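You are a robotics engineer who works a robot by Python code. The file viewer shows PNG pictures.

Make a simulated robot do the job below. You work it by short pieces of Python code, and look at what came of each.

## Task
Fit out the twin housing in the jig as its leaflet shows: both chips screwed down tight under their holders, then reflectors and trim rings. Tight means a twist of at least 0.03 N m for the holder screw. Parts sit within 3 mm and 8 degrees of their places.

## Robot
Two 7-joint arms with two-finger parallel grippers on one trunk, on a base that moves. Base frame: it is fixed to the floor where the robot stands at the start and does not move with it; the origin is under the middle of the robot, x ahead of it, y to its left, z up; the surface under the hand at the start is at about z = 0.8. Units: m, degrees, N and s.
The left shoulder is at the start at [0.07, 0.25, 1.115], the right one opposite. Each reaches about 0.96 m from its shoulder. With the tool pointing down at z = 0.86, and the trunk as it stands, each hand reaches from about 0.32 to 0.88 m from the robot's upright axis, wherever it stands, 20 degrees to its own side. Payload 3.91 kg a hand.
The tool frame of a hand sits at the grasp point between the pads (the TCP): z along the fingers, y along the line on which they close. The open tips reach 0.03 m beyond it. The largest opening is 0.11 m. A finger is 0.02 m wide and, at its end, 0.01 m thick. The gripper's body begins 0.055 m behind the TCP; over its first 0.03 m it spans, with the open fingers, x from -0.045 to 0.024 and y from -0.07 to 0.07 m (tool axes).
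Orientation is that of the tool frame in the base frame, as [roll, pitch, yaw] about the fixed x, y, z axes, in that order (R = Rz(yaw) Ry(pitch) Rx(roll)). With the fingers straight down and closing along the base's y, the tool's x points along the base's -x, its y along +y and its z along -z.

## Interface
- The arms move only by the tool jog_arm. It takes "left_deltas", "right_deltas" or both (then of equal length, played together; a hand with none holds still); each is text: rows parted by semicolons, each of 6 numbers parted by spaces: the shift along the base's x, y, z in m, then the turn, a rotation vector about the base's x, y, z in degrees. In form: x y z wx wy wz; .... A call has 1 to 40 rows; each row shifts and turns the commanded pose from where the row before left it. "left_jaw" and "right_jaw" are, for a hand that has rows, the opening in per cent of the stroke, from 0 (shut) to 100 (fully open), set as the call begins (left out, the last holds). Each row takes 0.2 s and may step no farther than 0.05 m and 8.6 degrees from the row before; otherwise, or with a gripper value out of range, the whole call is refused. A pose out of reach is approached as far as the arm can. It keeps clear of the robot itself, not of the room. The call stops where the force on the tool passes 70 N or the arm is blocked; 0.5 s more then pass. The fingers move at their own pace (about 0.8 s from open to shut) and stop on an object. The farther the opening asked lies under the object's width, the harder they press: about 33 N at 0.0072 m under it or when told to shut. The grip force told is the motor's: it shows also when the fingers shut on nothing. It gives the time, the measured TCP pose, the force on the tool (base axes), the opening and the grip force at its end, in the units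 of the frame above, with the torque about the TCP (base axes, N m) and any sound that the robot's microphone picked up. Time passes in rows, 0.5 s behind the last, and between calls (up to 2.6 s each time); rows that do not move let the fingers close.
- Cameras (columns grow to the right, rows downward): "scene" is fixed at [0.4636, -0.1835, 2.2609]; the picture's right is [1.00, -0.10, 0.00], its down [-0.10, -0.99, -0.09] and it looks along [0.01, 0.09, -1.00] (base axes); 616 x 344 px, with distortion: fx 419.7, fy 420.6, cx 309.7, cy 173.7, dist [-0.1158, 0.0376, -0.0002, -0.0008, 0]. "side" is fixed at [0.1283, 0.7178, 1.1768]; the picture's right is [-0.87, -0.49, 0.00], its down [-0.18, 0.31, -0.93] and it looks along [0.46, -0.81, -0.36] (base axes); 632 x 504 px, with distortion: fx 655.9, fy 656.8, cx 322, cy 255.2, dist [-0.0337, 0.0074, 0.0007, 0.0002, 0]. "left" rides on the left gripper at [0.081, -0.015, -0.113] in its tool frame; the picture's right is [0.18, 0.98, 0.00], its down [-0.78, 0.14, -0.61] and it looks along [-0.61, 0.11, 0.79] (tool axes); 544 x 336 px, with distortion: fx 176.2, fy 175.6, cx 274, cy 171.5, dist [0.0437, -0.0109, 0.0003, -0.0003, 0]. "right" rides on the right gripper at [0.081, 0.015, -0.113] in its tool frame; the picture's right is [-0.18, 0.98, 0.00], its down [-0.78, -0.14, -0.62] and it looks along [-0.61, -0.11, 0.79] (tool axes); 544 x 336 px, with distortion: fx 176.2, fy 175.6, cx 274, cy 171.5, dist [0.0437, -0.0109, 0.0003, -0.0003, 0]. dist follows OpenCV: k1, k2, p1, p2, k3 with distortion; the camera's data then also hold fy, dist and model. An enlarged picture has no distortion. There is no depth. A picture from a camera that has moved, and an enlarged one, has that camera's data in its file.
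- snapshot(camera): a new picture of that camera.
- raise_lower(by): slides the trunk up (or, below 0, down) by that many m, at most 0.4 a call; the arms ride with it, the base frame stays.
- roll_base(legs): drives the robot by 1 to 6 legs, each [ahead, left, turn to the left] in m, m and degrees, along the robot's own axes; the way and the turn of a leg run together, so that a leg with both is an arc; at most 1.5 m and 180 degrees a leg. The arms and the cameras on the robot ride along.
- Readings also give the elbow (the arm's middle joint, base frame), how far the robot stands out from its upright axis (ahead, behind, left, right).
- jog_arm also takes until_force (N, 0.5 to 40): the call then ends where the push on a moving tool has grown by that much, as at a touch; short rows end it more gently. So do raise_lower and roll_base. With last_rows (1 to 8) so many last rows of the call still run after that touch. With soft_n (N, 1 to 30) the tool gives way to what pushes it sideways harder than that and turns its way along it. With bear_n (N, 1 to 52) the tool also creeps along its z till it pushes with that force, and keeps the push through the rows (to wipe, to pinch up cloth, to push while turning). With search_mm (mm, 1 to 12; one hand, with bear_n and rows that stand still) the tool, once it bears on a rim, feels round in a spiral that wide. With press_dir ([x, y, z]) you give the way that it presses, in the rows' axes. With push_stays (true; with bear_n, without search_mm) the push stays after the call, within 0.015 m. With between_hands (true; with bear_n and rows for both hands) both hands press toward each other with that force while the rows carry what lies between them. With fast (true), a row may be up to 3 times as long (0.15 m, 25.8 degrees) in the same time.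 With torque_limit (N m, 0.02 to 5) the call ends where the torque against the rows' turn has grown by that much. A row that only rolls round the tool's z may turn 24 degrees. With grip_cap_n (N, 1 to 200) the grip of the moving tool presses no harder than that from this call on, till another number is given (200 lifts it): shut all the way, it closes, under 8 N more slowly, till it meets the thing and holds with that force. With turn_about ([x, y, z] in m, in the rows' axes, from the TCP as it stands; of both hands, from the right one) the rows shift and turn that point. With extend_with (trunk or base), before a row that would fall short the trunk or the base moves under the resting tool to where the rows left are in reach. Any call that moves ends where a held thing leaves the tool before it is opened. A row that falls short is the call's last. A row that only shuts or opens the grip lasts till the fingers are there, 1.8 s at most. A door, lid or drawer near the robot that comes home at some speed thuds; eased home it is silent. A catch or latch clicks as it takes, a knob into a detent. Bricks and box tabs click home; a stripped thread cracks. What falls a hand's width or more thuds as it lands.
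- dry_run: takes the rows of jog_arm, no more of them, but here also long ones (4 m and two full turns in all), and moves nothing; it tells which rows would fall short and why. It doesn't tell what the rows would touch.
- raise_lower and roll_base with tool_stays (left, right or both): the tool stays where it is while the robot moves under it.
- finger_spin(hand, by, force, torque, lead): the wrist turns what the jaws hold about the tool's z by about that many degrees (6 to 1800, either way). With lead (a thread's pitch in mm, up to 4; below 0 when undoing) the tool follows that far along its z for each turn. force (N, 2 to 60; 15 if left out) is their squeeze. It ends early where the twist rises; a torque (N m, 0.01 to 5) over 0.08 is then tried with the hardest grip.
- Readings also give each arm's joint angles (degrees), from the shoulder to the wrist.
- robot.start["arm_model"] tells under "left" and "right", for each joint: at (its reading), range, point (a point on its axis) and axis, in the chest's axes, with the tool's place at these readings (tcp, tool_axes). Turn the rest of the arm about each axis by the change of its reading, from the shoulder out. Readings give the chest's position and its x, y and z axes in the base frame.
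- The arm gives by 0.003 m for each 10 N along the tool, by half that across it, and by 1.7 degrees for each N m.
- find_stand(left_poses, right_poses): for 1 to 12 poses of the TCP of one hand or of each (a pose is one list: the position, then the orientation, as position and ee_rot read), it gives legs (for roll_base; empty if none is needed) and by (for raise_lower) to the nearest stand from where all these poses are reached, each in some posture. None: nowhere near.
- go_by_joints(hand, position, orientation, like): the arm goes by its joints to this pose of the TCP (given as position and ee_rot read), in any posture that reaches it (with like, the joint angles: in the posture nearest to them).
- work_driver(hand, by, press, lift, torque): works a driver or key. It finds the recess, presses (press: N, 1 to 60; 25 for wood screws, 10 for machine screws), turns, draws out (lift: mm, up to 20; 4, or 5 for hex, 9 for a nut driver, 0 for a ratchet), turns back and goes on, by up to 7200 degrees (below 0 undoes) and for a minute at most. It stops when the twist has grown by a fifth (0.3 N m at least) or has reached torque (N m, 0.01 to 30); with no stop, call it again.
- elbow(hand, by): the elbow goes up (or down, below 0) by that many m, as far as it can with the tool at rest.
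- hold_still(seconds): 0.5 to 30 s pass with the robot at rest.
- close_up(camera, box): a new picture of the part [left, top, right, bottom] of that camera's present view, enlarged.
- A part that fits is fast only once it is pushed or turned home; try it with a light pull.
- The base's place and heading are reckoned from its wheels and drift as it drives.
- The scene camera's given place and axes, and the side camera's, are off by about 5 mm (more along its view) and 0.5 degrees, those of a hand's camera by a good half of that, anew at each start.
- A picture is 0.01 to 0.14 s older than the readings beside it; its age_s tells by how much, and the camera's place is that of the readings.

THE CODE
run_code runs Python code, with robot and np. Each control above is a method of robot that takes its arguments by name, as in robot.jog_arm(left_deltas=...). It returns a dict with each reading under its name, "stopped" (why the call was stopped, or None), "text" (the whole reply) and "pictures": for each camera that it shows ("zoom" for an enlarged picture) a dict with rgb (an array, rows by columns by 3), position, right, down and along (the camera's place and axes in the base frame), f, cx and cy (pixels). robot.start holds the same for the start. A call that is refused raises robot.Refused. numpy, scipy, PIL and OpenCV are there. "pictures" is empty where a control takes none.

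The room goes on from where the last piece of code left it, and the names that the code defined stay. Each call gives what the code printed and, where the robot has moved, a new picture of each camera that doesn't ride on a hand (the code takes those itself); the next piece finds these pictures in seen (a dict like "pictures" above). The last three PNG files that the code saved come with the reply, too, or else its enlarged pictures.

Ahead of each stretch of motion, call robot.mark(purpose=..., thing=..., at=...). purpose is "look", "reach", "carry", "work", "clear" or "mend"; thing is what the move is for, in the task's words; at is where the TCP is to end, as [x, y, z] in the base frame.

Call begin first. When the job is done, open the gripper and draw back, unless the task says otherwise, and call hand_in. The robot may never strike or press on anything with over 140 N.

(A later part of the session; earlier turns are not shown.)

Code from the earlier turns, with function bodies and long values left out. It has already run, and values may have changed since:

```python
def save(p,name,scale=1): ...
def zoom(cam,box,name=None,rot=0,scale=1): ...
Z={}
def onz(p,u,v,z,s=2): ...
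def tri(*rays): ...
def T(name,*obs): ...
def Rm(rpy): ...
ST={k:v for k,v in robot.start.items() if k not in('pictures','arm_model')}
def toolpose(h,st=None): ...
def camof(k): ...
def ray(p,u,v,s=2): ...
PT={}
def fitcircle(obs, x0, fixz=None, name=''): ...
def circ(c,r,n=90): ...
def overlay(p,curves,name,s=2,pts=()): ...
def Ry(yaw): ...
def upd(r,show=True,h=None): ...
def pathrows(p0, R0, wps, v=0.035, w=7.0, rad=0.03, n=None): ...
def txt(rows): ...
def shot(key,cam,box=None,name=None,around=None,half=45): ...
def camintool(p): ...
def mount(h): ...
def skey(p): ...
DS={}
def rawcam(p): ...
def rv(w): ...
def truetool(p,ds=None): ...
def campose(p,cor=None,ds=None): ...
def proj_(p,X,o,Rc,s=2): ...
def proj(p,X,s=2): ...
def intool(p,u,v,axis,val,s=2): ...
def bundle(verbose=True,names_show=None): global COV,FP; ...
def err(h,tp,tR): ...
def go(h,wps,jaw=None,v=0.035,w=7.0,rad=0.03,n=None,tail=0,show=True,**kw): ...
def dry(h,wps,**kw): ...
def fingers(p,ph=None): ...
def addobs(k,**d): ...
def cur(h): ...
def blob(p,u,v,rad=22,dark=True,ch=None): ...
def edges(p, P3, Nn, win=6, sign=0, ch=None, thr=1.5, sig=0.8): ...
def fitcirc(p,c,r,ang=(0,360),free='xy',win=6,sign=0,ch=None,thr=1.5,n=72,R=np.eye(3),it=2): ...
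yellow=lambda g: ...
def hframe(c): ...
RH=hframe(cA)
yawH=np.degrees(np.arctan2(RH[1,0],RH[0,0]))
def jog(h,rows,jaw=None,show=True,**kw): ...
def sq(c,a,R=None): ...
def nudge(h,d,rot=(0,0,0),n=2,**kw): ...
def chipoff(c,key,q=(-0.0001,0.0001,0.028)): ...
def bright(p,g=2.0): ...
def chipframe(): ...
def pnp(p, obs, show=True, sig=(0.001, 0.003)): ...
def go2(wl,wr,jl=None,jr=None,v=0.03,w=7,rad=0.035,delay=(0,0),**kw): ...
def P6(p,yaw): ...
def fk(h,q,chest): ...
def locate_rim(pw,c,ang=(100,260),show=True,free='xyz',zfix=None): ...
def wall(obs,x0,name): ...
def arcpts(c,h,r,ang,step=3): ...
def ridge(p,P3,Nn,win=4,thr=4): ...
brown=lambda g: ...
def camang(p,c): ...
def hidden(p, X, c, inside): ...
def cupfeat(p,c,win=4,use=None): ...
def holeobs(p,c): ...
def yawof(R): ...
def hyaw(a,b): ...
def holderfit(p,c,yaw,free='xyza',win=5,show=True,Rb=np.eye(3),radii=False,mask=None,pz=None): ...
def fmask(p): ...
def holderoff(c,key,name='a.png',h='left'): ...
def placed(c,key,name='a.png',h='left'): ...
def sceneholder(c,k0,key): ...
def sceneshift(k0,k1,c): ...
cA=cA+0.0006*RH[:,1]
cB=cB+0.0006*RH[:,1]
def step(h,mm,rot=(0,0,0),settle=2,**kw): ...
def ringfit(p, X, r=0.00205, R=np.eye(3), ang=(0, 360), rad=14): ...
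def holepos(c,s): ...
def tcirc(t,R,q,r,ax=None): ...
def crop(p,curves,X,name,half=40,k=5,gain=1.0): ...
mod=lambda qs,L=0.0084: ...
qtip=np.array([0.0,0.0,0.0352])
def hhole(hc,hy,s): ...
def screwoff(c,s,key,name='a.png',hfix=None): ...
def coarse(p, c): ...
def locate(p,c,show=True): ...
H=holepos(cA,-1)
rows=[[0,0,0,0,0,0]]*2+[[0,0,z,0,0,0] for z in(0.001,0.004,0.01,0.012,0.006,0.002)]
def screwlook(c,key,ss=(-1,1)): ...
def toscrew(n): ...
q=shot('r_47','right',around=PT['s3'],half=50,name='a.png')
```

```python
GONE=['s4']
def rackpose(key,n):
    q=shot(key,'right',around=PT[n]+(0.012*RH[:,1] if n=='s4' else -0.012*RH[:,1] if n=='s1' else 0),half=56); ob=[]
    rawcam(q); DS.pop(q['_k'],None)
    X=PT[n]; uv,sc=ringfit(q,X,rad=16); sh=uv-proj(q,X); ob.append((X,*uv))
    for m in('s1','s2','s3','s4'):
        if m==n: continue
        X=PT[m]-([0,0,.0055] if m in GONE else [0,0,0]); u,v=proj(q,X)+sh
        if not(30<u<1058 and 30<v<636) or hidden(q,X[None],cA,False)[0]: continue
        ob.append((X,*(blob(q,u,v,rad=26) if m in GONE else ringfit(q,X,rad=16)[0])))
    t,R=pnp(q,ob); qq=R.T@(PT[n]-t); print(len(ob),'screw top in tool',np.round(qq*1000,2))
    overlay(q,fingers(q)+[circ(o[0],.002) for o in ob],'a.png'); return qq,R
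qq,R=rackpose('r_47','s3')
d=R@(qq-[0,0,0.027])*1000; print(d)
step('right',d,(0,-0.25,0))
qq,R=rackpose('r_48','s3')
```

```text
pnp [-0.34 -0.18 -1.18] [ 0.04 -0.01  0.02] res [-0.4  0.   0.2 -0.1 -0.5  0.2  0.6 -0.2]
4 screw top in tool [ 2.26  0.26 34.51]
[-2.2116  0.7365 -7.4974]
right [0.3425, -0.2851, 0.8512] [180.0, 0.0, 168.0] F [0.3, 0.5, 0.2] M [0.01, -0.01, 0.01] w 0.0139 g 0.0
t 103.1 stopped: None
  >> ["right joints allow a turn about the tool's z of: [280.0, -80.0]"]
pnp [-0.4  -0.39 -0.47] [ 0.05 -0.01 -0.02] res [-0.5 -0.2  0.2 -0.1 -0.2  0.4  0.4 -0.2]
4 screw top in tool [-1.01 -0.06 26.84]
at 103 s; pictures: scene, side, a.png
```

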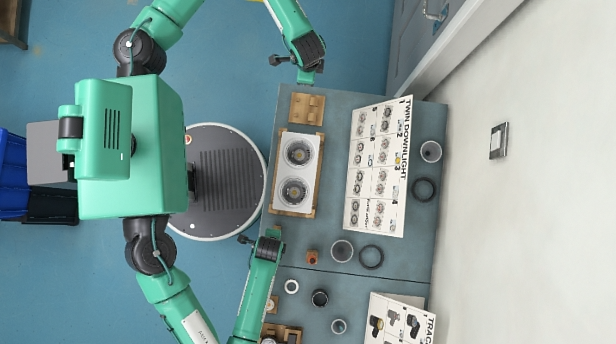

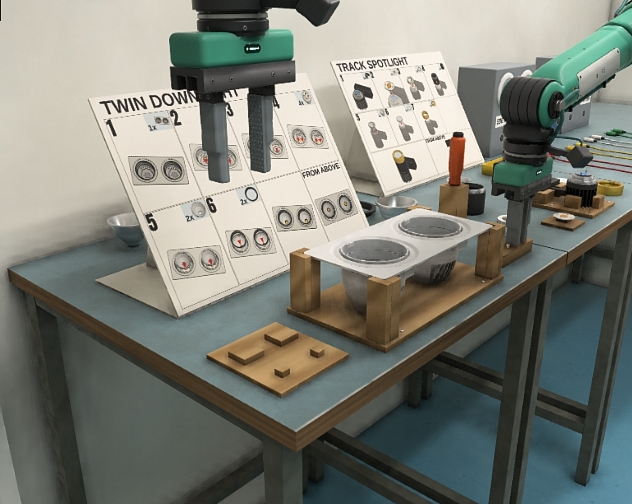

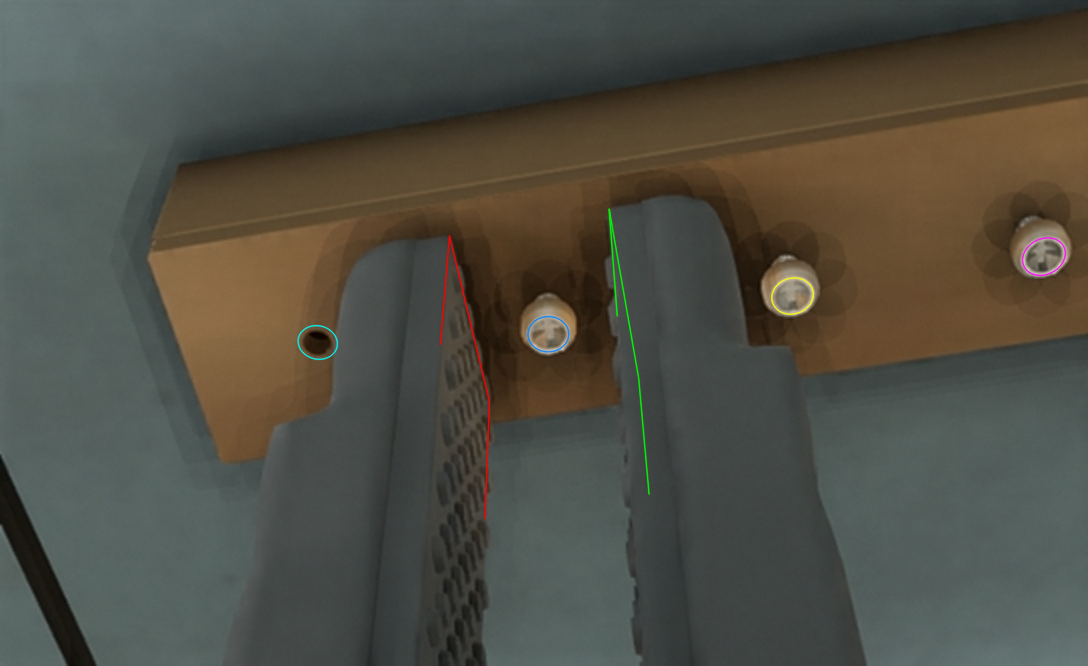

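```python
def pinch_and_carry(n,c,s,qq,key):
    global qtip
    r=jog('right',np.zeros((3,6)),jaw=0,grip_cap_n=14)
    if not 0.004<ST['right_grip_width']<0.0056: print('bad grip'); return
    GONE.append(n); qtip=np.array([qq[0]-0.0002,0,qq[2]+0.0084])
    q=shot(key+'g','right',around=PT[n],half=45)
    p0,R0_=cur('right'); H=holepos(c,s); tg=H+[0,0,0.0075]-R0_@qtip
    robot.mark(purpose='carry',thing='holder screw',at=[float(tg[0]),float(tg[1]),float(H[2]+0.035)])
    rows=np.vstack([[[0,0,0.001,0,0,0],[0,0,0.003,0,0,0]],pathrows(p0+[0,0,0.004],R0_,[([p0[0],p0[1],0.94],R0_),([tg[0],tg[1],0.945],R0_),(tg+[0,0,0.004],R0_)],v=0.03,rad=0.03),[[0,0,-0.003,0,0,0],[0,0,-0.001,0,0,0]],np.zeros((2,6))])
    d=robot.dry_run(right_deltas=txt(rows))['text']; print(d)
    if 'every row is in reach' not in d: return
    jog('right',rows)
    return screwoff(c,s,key)
e,e2=pinch_and_carry('s3',cA,1,qq,'r_49')
```

```text
right [0.343, -0.285, 0.8513] [-180.0, -0.2, 167.9] F [0.1, -0.6, 2.1] M [-0.01, 0.0, -0.03] w 0.005 g 13.9
t 104.3 stopped: None
  >> ["right joints allow a turn about the tool's z of: [280.0, -80.0]"]
every row is in reach
right [0.4537, 0.0245, 0.8665] [-180.0, -0.2, 167.9] F [0.1, -0.5, 0.7] M [0.02, 0.01, -0.04] w 0.0051 g 14.6
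t 110.0 stopped: None
  >> ["right joints allow a turn about the tool's z of: [270.0, -100.0]"]
locate [-1.5 -0.1 -0. ] [ 0.12 -0.13 -0.  ] n 208 med 0.51
holder [0.4528 0.0093 0.8284] yaw -14.27 [19.81  8.72  1.58] n 41 med 0.29
holder [-0.15 -0.36  3.51] yaw -2.10 | tip-hole base mm [-2.71  0.03  1.41] | tip-tapped [-2.39 -0.42  4.93] tilt [0.1  0.11 0.  ]
at 110 s; pictures: scene, side, a.png, b.png
```

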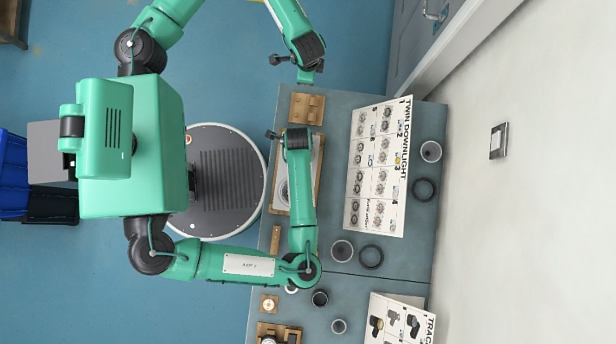

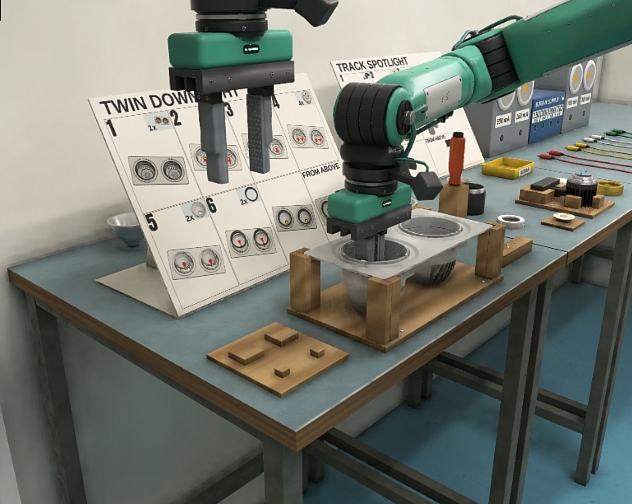

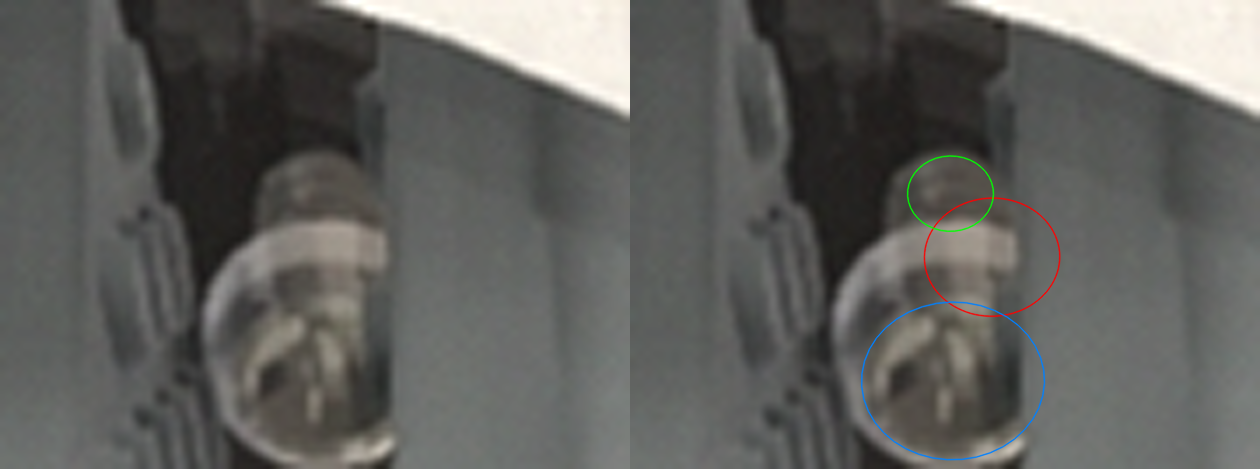

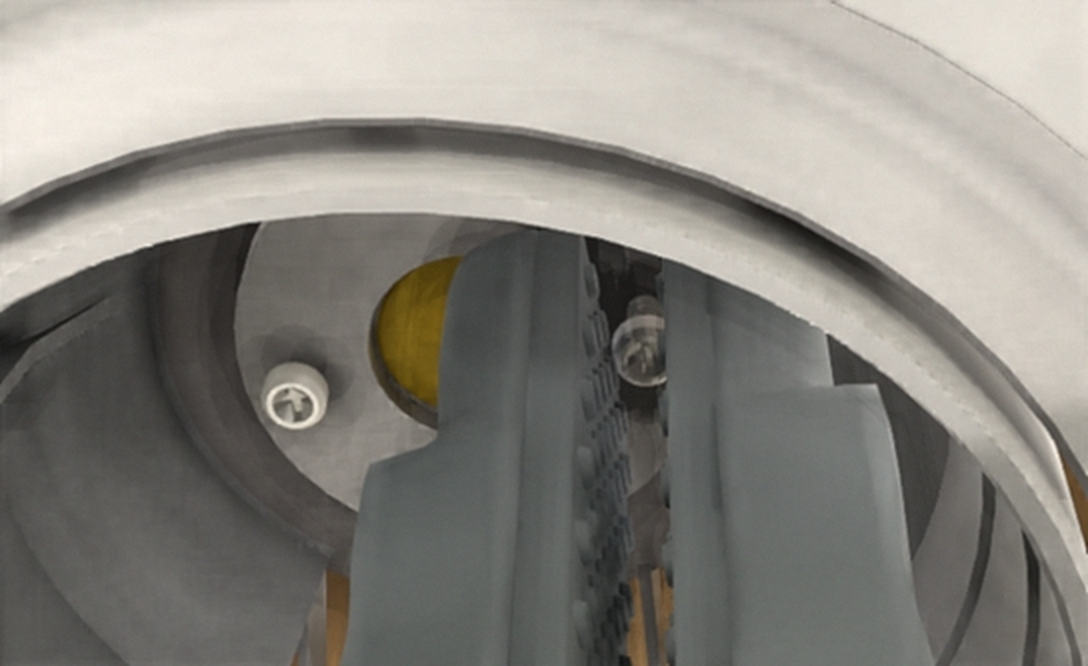

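```python
step('right',(2.2,0.3,0.3),settle=2)
e,e2=screwoff(cA,1,'r_50')
```

```text
right [0.4561, 0.0229, 0.8664] [-180.0, -0.2, 167.9] F [-0.1, 0.0, -0.9] M [-0.06, -0.01, -0.01] w 0.0051 g 13.9
t 111.3 stopped: None
  >> ["right joints allow a turn about the tool's z of: [270.0, -100.0]"]
locate [-1.5  0.  -1.3] [ 0.1 -0.1 -0. ] n 213 med 0.51
holder [0.4529 0.0093 0.8284] yaw -14.92 [19.81  8.72  1.58] n 47 med 0.31
holder [-0.1  -0.34  3.48] yaw -2.76 | tip-hole base mm [-0.91 -0.74  1.39] | tip-tapped [-0.36 -1.23  4.87] tilt [0.12 0.09 0.  ]
at 111 s; pictures: scene, side, a.png, b.png
```

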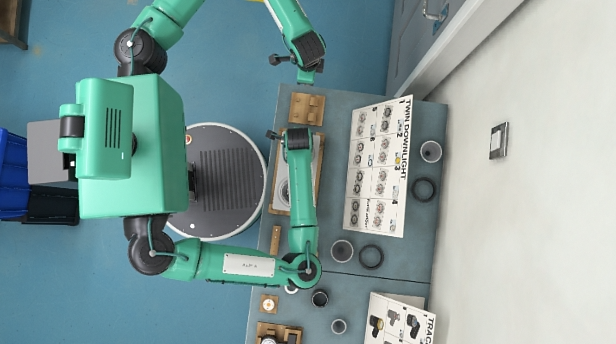

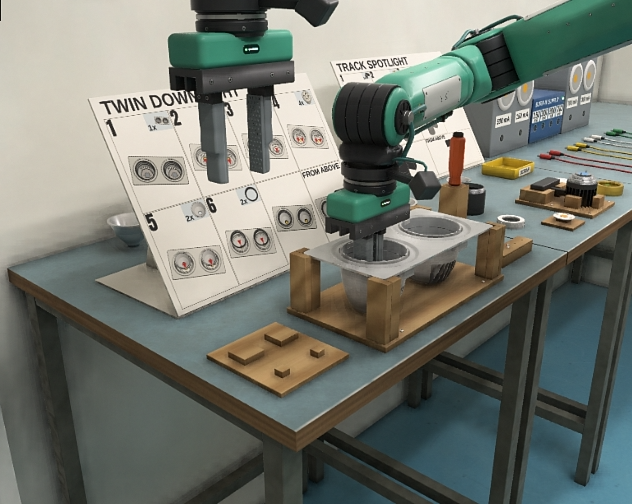

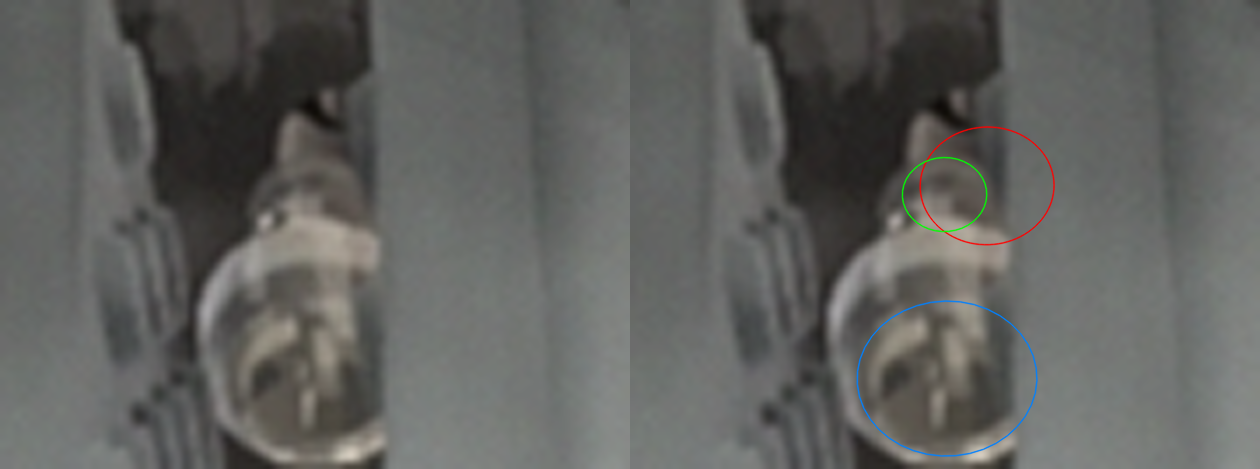

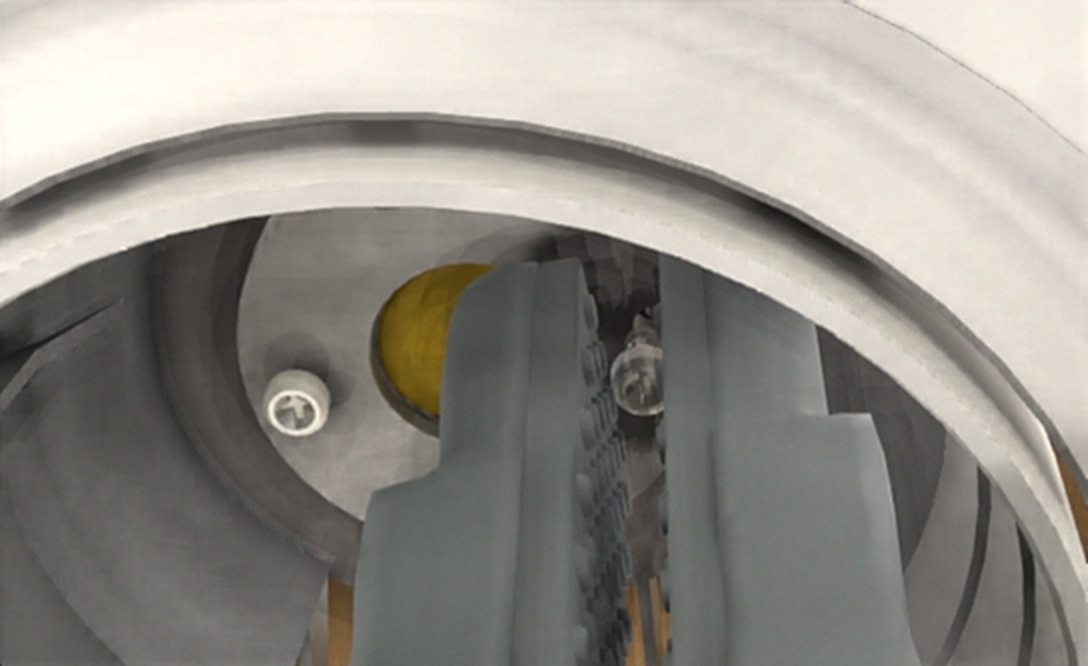

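```python
rows=[[0.00015,0.0008,0,0,0,0]]+[[0,0,-0.0006,0,0,0]]*11
jog('right',rows,until_force=3)
e,e2=screwoff(cA,1,'r_51')
```

```text
right [0.4551, 0.0246, 0.862] [-179.9, -0.2, 167.9] F [-0.3, 0.5, -0.9] M [0.02, -0.01, -0.03] w 0.0051 g 14.0
t 113.9 stopped: None
  >> ["right joints allow a turn about the tool's z of: [270.0, -100.0]"]
locate [-0.7 -0.4  0.1] [ 0.1  -0.13 -0.  ] n 205 med 0.49
holder [0.453  0.0099 0.8284] yaw -14.93 [19.81  8.72  1.58] n 45 med 0.26
holder [-0.11  0.23  3.51] yaw -2.76 | tip-hole base mm [-1.23  0.36 -3.09] | tip-tapped [-0.57  0.44  0.42] tilt [0.05 0.15 0.  ]
at 114 s; pictures: scene, side, a.png, b.png
```

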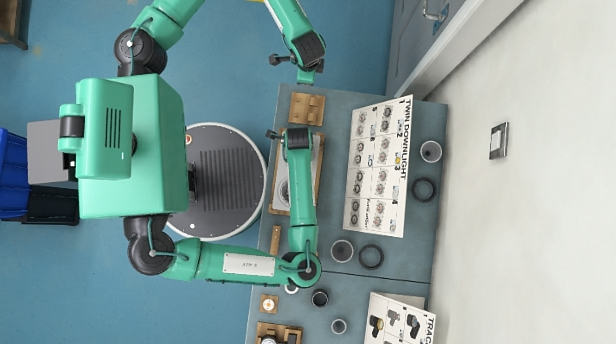

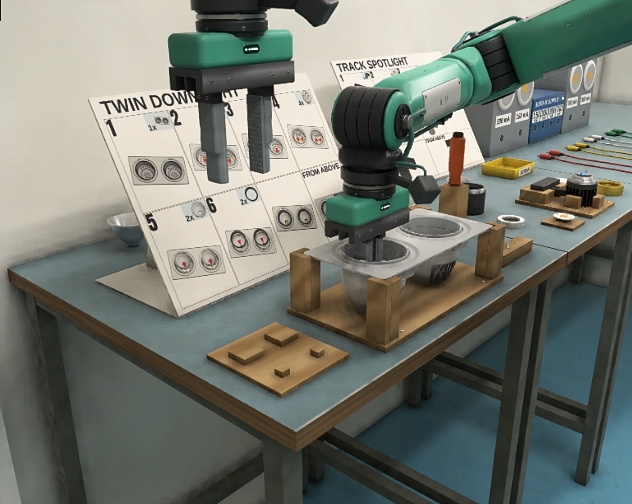

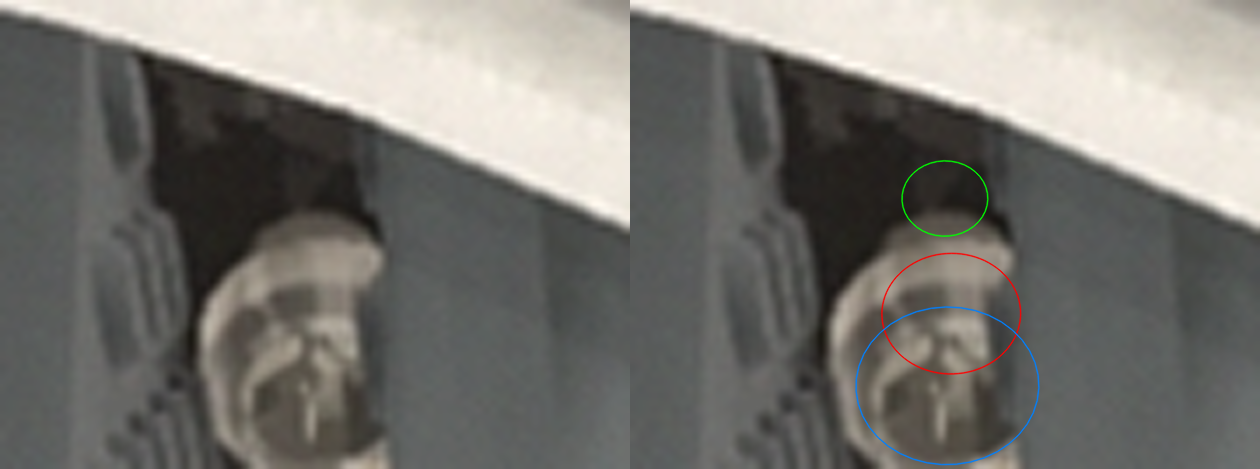

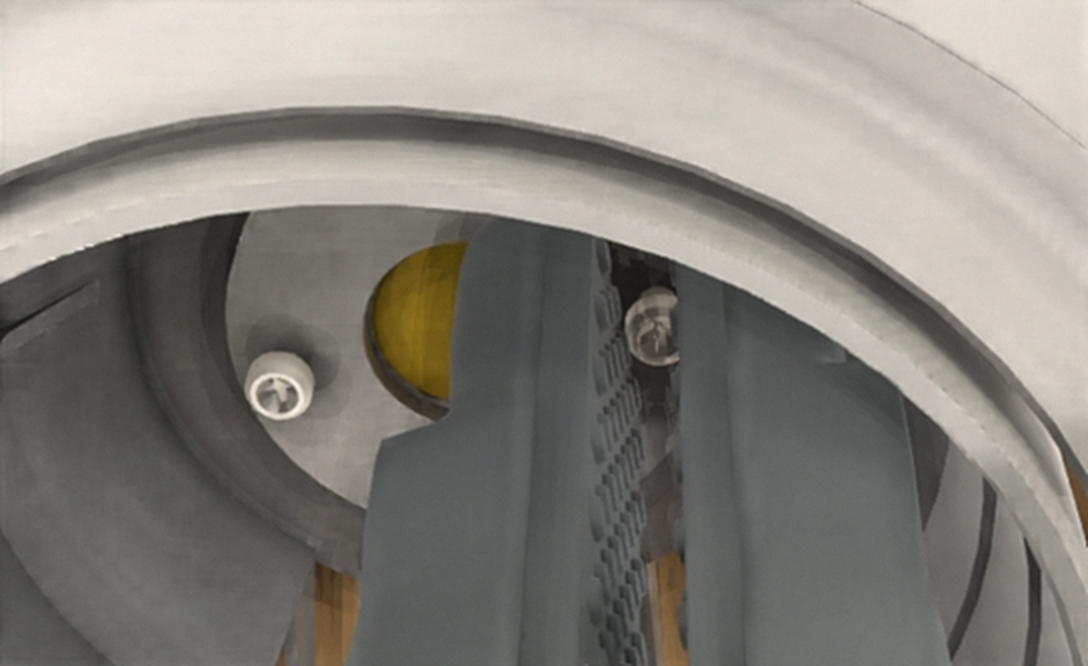

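```python
rows=[[0.0004,-0.0003,0,0,0,0],[0]*6]+[[0,0,-0.0004,0,0,0]]*5
jog('right',rows,until_force=3)
e,e2=screwoff(cA,1,'r_52')
```

```text
right [0.4554, 0.0245, 0.862] [-180.0, -0.2, 167.9] F [-0.3, 1.2, -1.2] M [-0.02, 0.01, -0.03] w 0.0051 g 14.4
t 115.3 stopped: stopped in row 4 (right hand): the force on the tool changed by as much as was asked; the commanded pose now lies on the row's line, as far along as the tool got
  >> ["right joints allow a turn about the tool's z of: [270.0, -100.0]", "stopped in row 4 (right hand): the force on the tool changed by as much as was asked; the commanded pose now lies on the row's line, as far along as the tool got"]
locate [-0.8 -0.7 -0.7] [ 0.12 -0.11 -0.  ] n 197 med 0.53
holder [0.453  0.0099 0.8283] yaw -15.07 [19.81  8.72  1.58] n 42 med 0.30
holder [-0.04  0.24  3.44] yaw -2.90 | tip-hole base mm [-1.14  0.02 -3.8 ] | tip-tapped [-0.37  0.08 -0.36] tilt [0.1  0.14 0.  ]
at 115 s; pictures: scene, side, a.png, b.png
```

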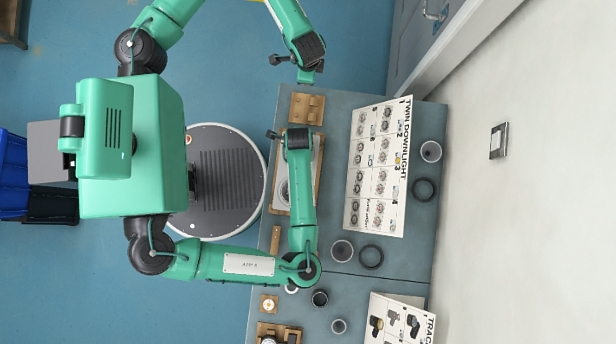

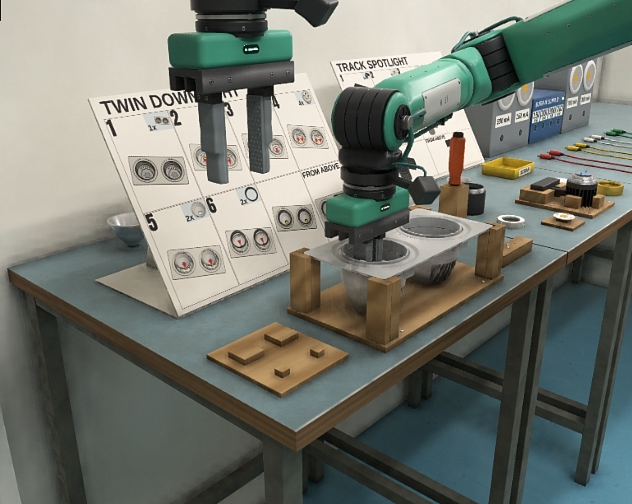

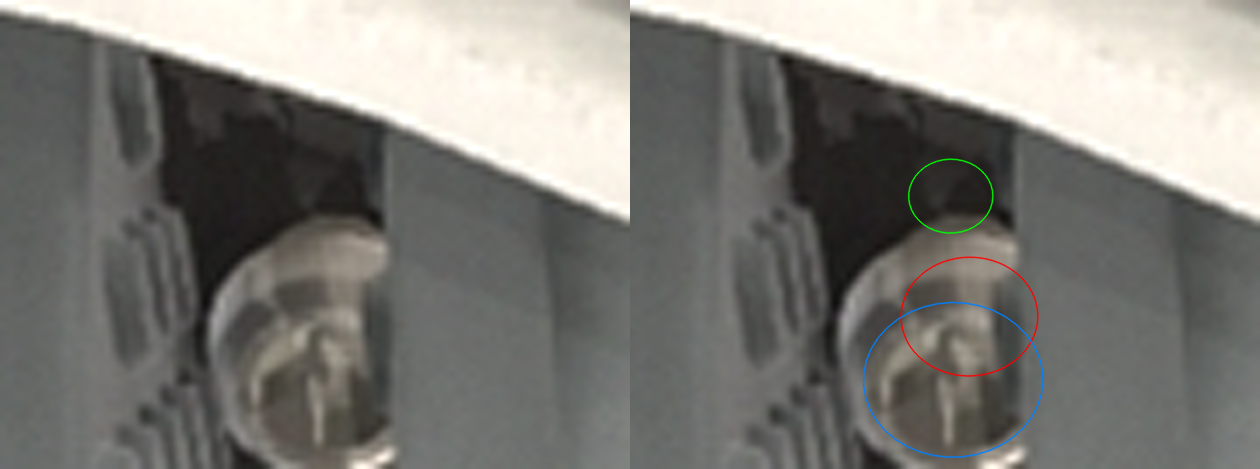

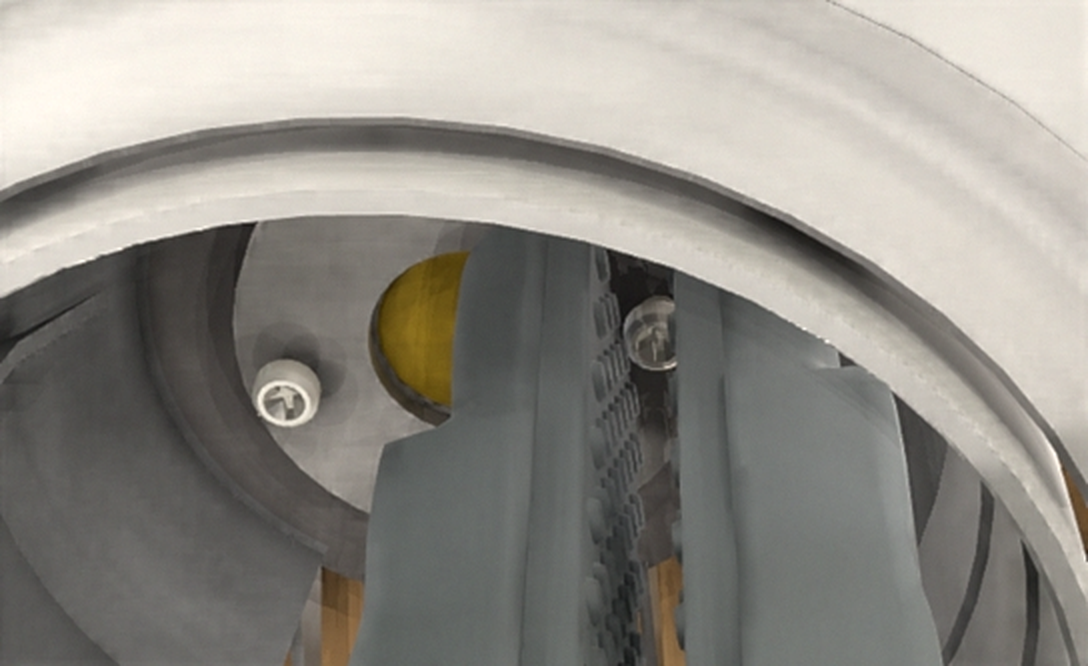

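```python
def release(c,s,key,ss):
    H=holepos(c,s)
    robot.mark(purpose='clear',thing='holder screw',at=[float(H[0]),float(H[1]),0.895])
    rows=[[0,0,0,0,0,0]]*2+[[0,0,z,0,0,0] for z in(0.001,0.004,0.01,0.012,0.006,0.002)]
    jog('right',rows,jaw=0.0083)
    return screwlook(c,key,ss)
hcA,hyA=release(cA,1,'r_53',(-1,1))
```

```text
right [0.456, 0.0262, 0.8961] [-179.8, 0.0, 167.9] F [0.2, 0.4, -0.1] M [0.03, 0.02, 0.0] w 0.0093 g 0.1
t 117.4 stopped: None
  >> ["right joints allow a turn about the tool's z of: [270.0, -100.0]"]
locate [-0.3  0.6 -1.1] [ 0.12 -0.18 -0.  ] n 258 med 0.45
holder [0.4531 0.0102 0.8283] yaw -12.17 [19.81  8.72  1.58] n 74 med 0.24
holder [-0.03  0.57  3.42] yaw 0.00
screw -1 top offset (if 8.1 high) [-0.06  0.13  0.  ] 71
screw 1 top offset (if 8.1 high) [0.04 0.01 0.  ] 80
at 117 s; pictures: scene, side, a.png
```

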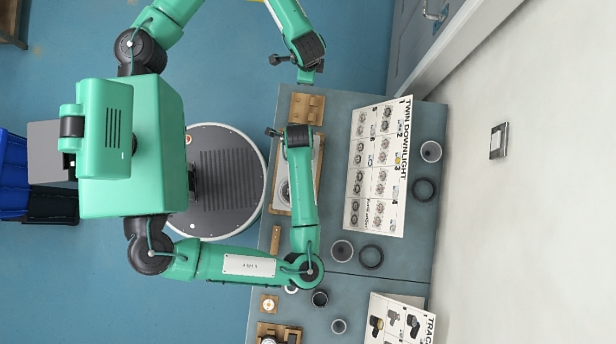

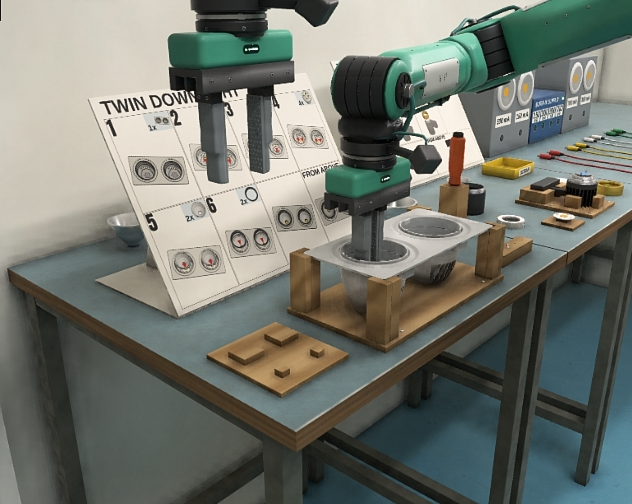

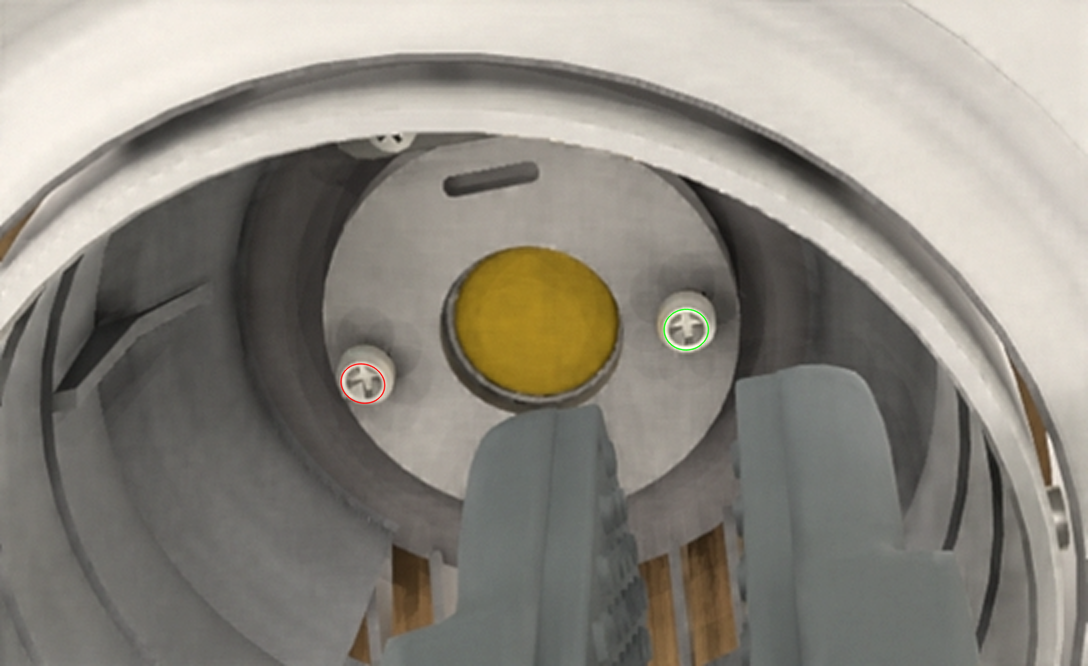

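```python
toscrew('s2')
qq,R=rackpose('r_54','s2')
if abs(qq[1])<0.003 and abs(qq[0])<0.005 and 0.029<qq[2]<0.038:
    d=R@(qq*[.8,.9,1]-[0,0,0.027])*1000; print(d)
    step('right',d)
    qq,R=rackpose('r_55','s2')
```

```text
every row is in reach
right [0.3493, -0.2628, 0.8584] [179.9, -0.1, 167.9] F [-0.3, 0.3, -0.2] M [-0.01, 0.03, 0.01] w 0.0142 g 0.1
t 121.7 stopped: None
  >> ["right joints allow a turn about the tool's z of: [300.0, -80.0]"]
true [ 0.3498 -0.2627  0.8574] err mm [ 1.42 -0.54  0.28] deg [ 0.39  0.23 -0.04]
pnp [-1.44 -0.22  0.04] [ 0.02  0.03 -0.05] res [-0.   0.1  0.2  0.  -0.3 -0.2  0.  -0.1]
4 screw top in tool [ 0.44  0.68 33.23]
[-0.2218  0.6915 -6.2304]
right [0.3493, -0.2623, 0.8517] [179.9, -0.1, 167.9] F [-0.1, -0.6, 0.2] M [0.02, 0.03, -0.02] w 0.0142 g 0.1
t 122.9 stopped: None
  >> ["right joints allow a turn about the tool's z of: [300.0, -80.0]"]
pnp [-0.05  0.24  0.32] [ 0.03  0.01 -0.04] res [ 0.1  0.2  0.1  0.1 -0.3 -0.3  0.1  0. ]
4 screw top in tool [ 0.74 -1.12 26.64]
at 123 s; pictures: scene, side, a.png
```

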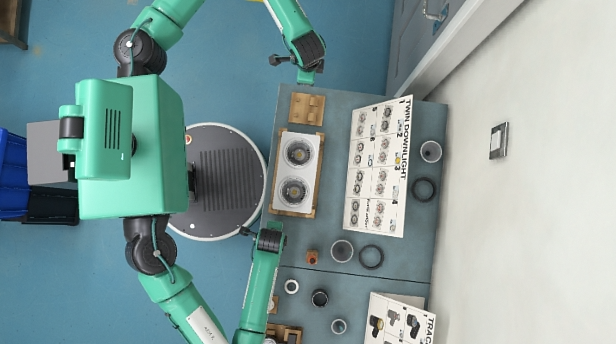

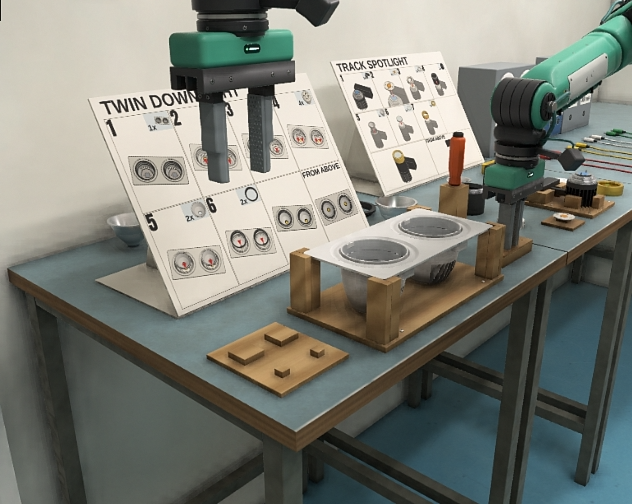

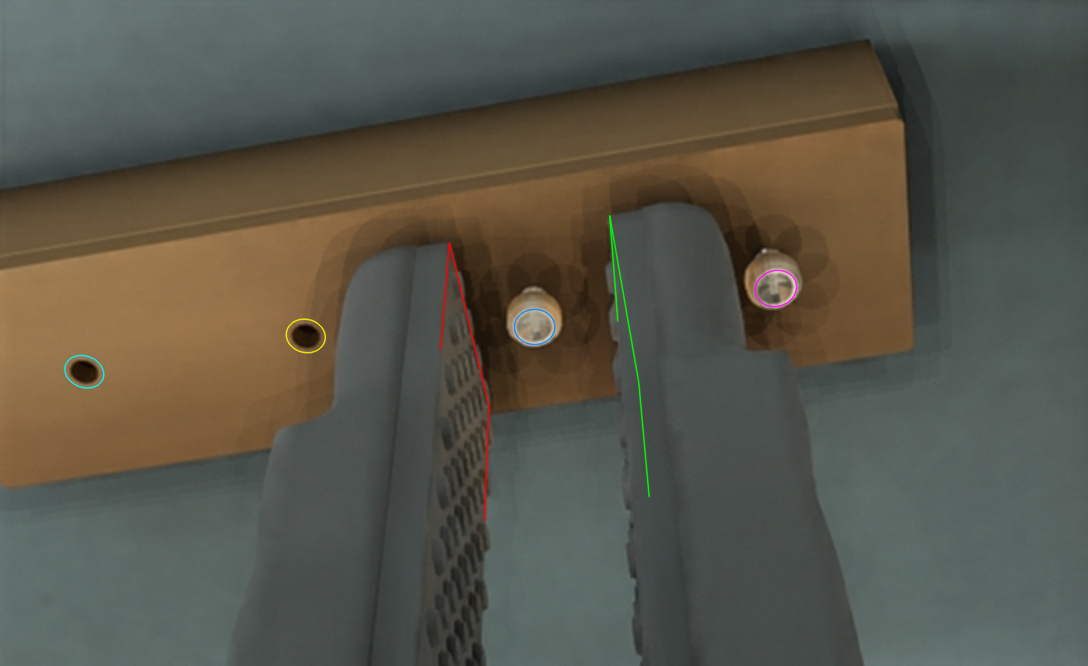

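```python
step('right',R@np.array([0.3,-0.7,-0.3]),settle=1)
qq,R=rackpose('r_56','s2')
# where the right cup is now
sceneshift('scene_B2',shot('scene_B3','scene',around=cB,half=51) and 'scene_B3',cB)
```

```text
right [0.3484, -0.2638, 0.8529] [179.8, -0.1, 167.9] F [-0.5, 0.1, 0.2] M [0.01, -0.02, 0.01] w 0.0142 g 0.2
t 123.6 stopped: None
  >> ["right joints allow a turn about the tool's z of: [300.0, -80.0]"]
pnp [-0.51 -0.11  0.02] [ 0.02  0.   -0.02] res [-0.3  0.1  0.2 -0.1  0.2  0.2 -0.1 -0.2]
4 screw top in tool [-0.45  0.54 27.72]
rim [ 0.28 -0.17 59.1 ] [ 0.46  0.03 59.1 ] (np.float64(0.04061102134879399), 0.6256699663137439, 119) (np.float64(0.040486225715838674), 0.5281315248383319, 119)
groove [-0.03 -0.26 56.4 ] [ 0.05  0.05 56.4 ] (np.float64(0.044668207330349395), 0.5812817043816192, 180) (np.float64(0.044671129875848176), 0.6334295928695005, 180)
at 124 s; pictures: scene, side, a.png
```

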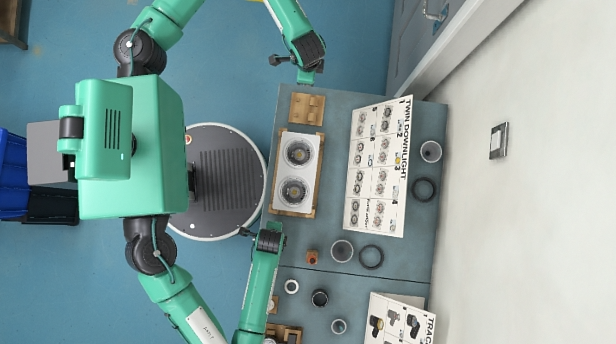

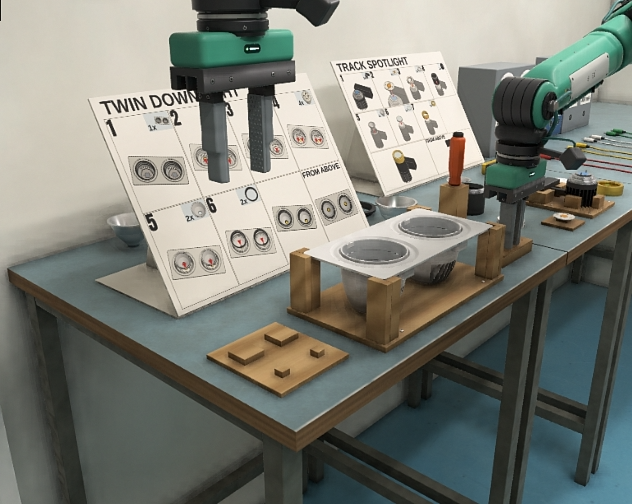

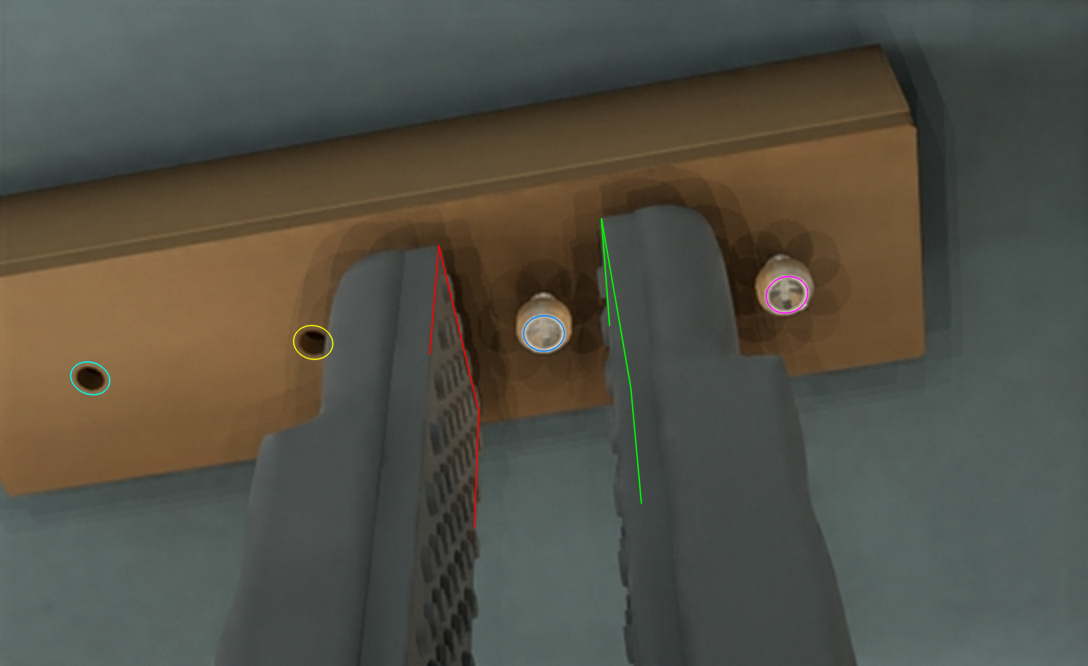

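```python
e,e2=pinch_and_carry('s2',cB,-1,qq,'r_57')
```

```text
right [0.3483, -0.2638, 0.8534] [179.7, -0.3, 167.9] F [-0.4, -0.7, 1.5] M [-0.06, 0.0, 0.02] w 0.0044 g 13.6
t 124.7 stopped: None
  >> ["right joints allow a turn about the tool's z of: [300.0, -80.0]"]
every row is in reach
right [0.4219, -0.1309, 0.8679] [179.8, -0.1, 167.9] F [0.0, -0.3, -0.2] M [0.0, 0.04, 0.01] w 0.005 g 14.2
t 128.6 stopped: None
  >> ["right joints allow a turn about the tool's z of: [280.0, -90.0]"]
locate [-0.4 -0.7 -1.3] [ 0.08 -0.19  0.  ] n 219 med 0.43
holder [ 0.4255 -0.1165  0.8285] yaw -12.18 [19.81  8.72  1.58] n 69 med 0.21
holder [-0.33 -0.48  3.57] yaw -0.01 | tip-hole base mm [-0.56  1.3   2.64] | tip-tapped [-0.98  0.9   6.21] tilt [ 0.16 -0.2  -0.  ]
at 129 s; pictures: scene, side, a.png, b.png
```

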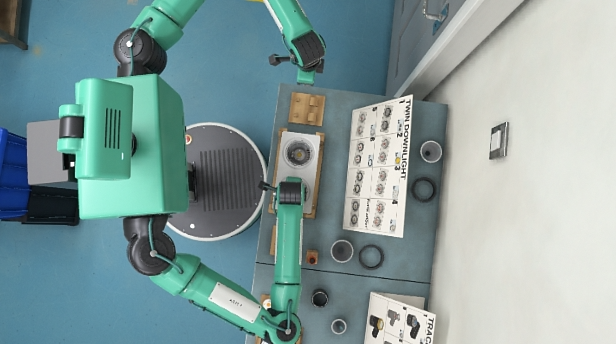

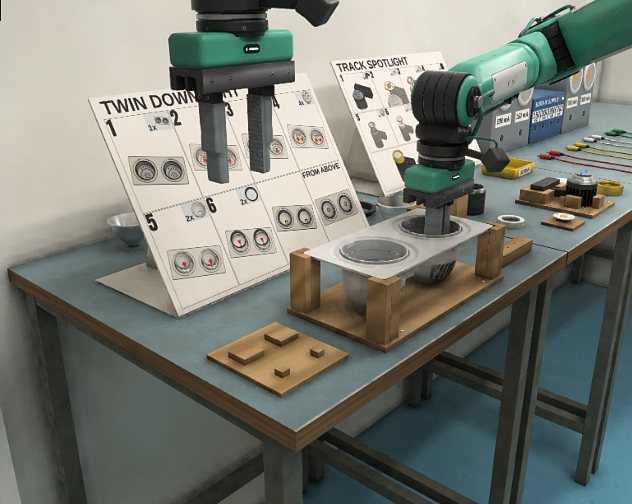

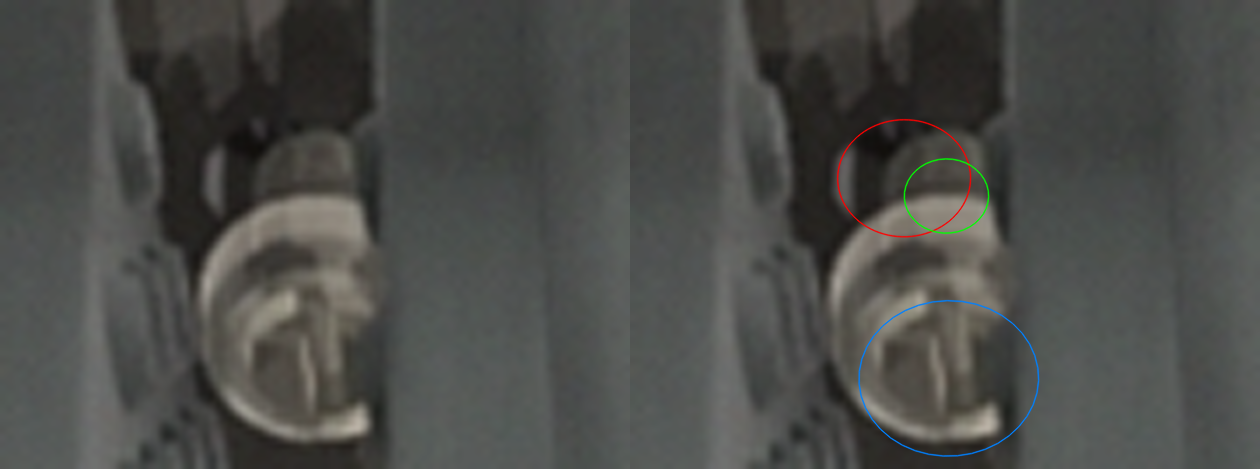

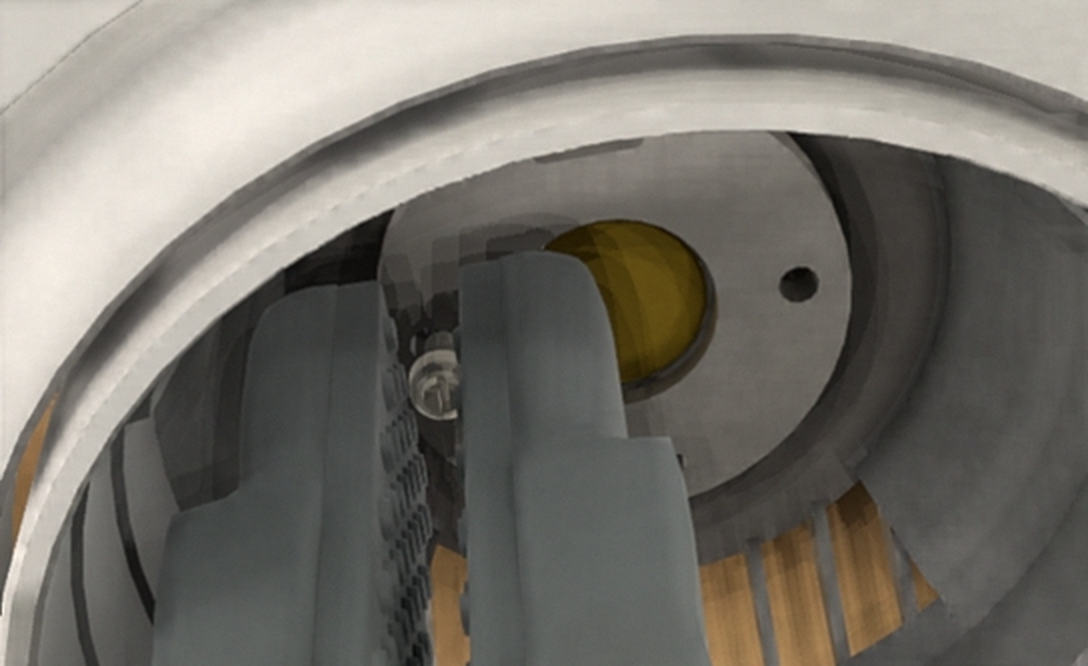

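```python
def ingrip(key,n):
    q=Z[key+'g']; rawcam(q); ob=[]
    for m in('s1','s2','s3','s4'):
        X=PT[m]-([0,0,.0055] if m in GONE and m!=n else [0,0,0]); u,v=proj(q,X)
        if not(30<u<1058 and 30<v<636): continue
        if m==n: ob.append((X,*ringfit(q,X,rad=16,ang=(180,380))[0]))
        elif m in GONE: ob.append((X,*blob(q,u,v,rad=34)))
        else: ob.append((X,*ringfit(q,X,rad=16)[0]))
    t,R=pnp(q,ob); qq=R.T@(PT[n]-t); print(len(ob),'top in tool after pinch',np.round(qq*1000,2))
    overlay(q,[circ(o[0],.002) for o in ob],'c.png'); return qq
qg=ingrip('r_57','s2')
qtip=np.array([qg[0],0,qg[2]+0.0084])
e,e2=screwoff(cB,-1,'r_57')
```

```text
pnp [-0.56  0.91 -1.2 ] [-0.19  0.13 -0.24] res [-3.5 -0.2  7.1  1.  -3.7 -1. ]
3 top in tool after pinch [-0.22  0.1  27.82]
locate [-0.4 -0.7 -1.4] [ 0.12 -0.18  0.  ] n 219 med 0.4
holder [ 0.4255 -0.1165  0.8286] yaw -12.11 [19.81  8.72  1.58] n 69 med 0.28
holder [-0.35 -0.45  3.68] yaw 0.06 | tip-hole base mm [-1.    1.39  2.4 ] | tip-tapped [-1.42  1.02  6.08] tilt [ 0.2  -0.19 -0.  ]
at 129 s; pictures: c.png, a.png, b.png
```

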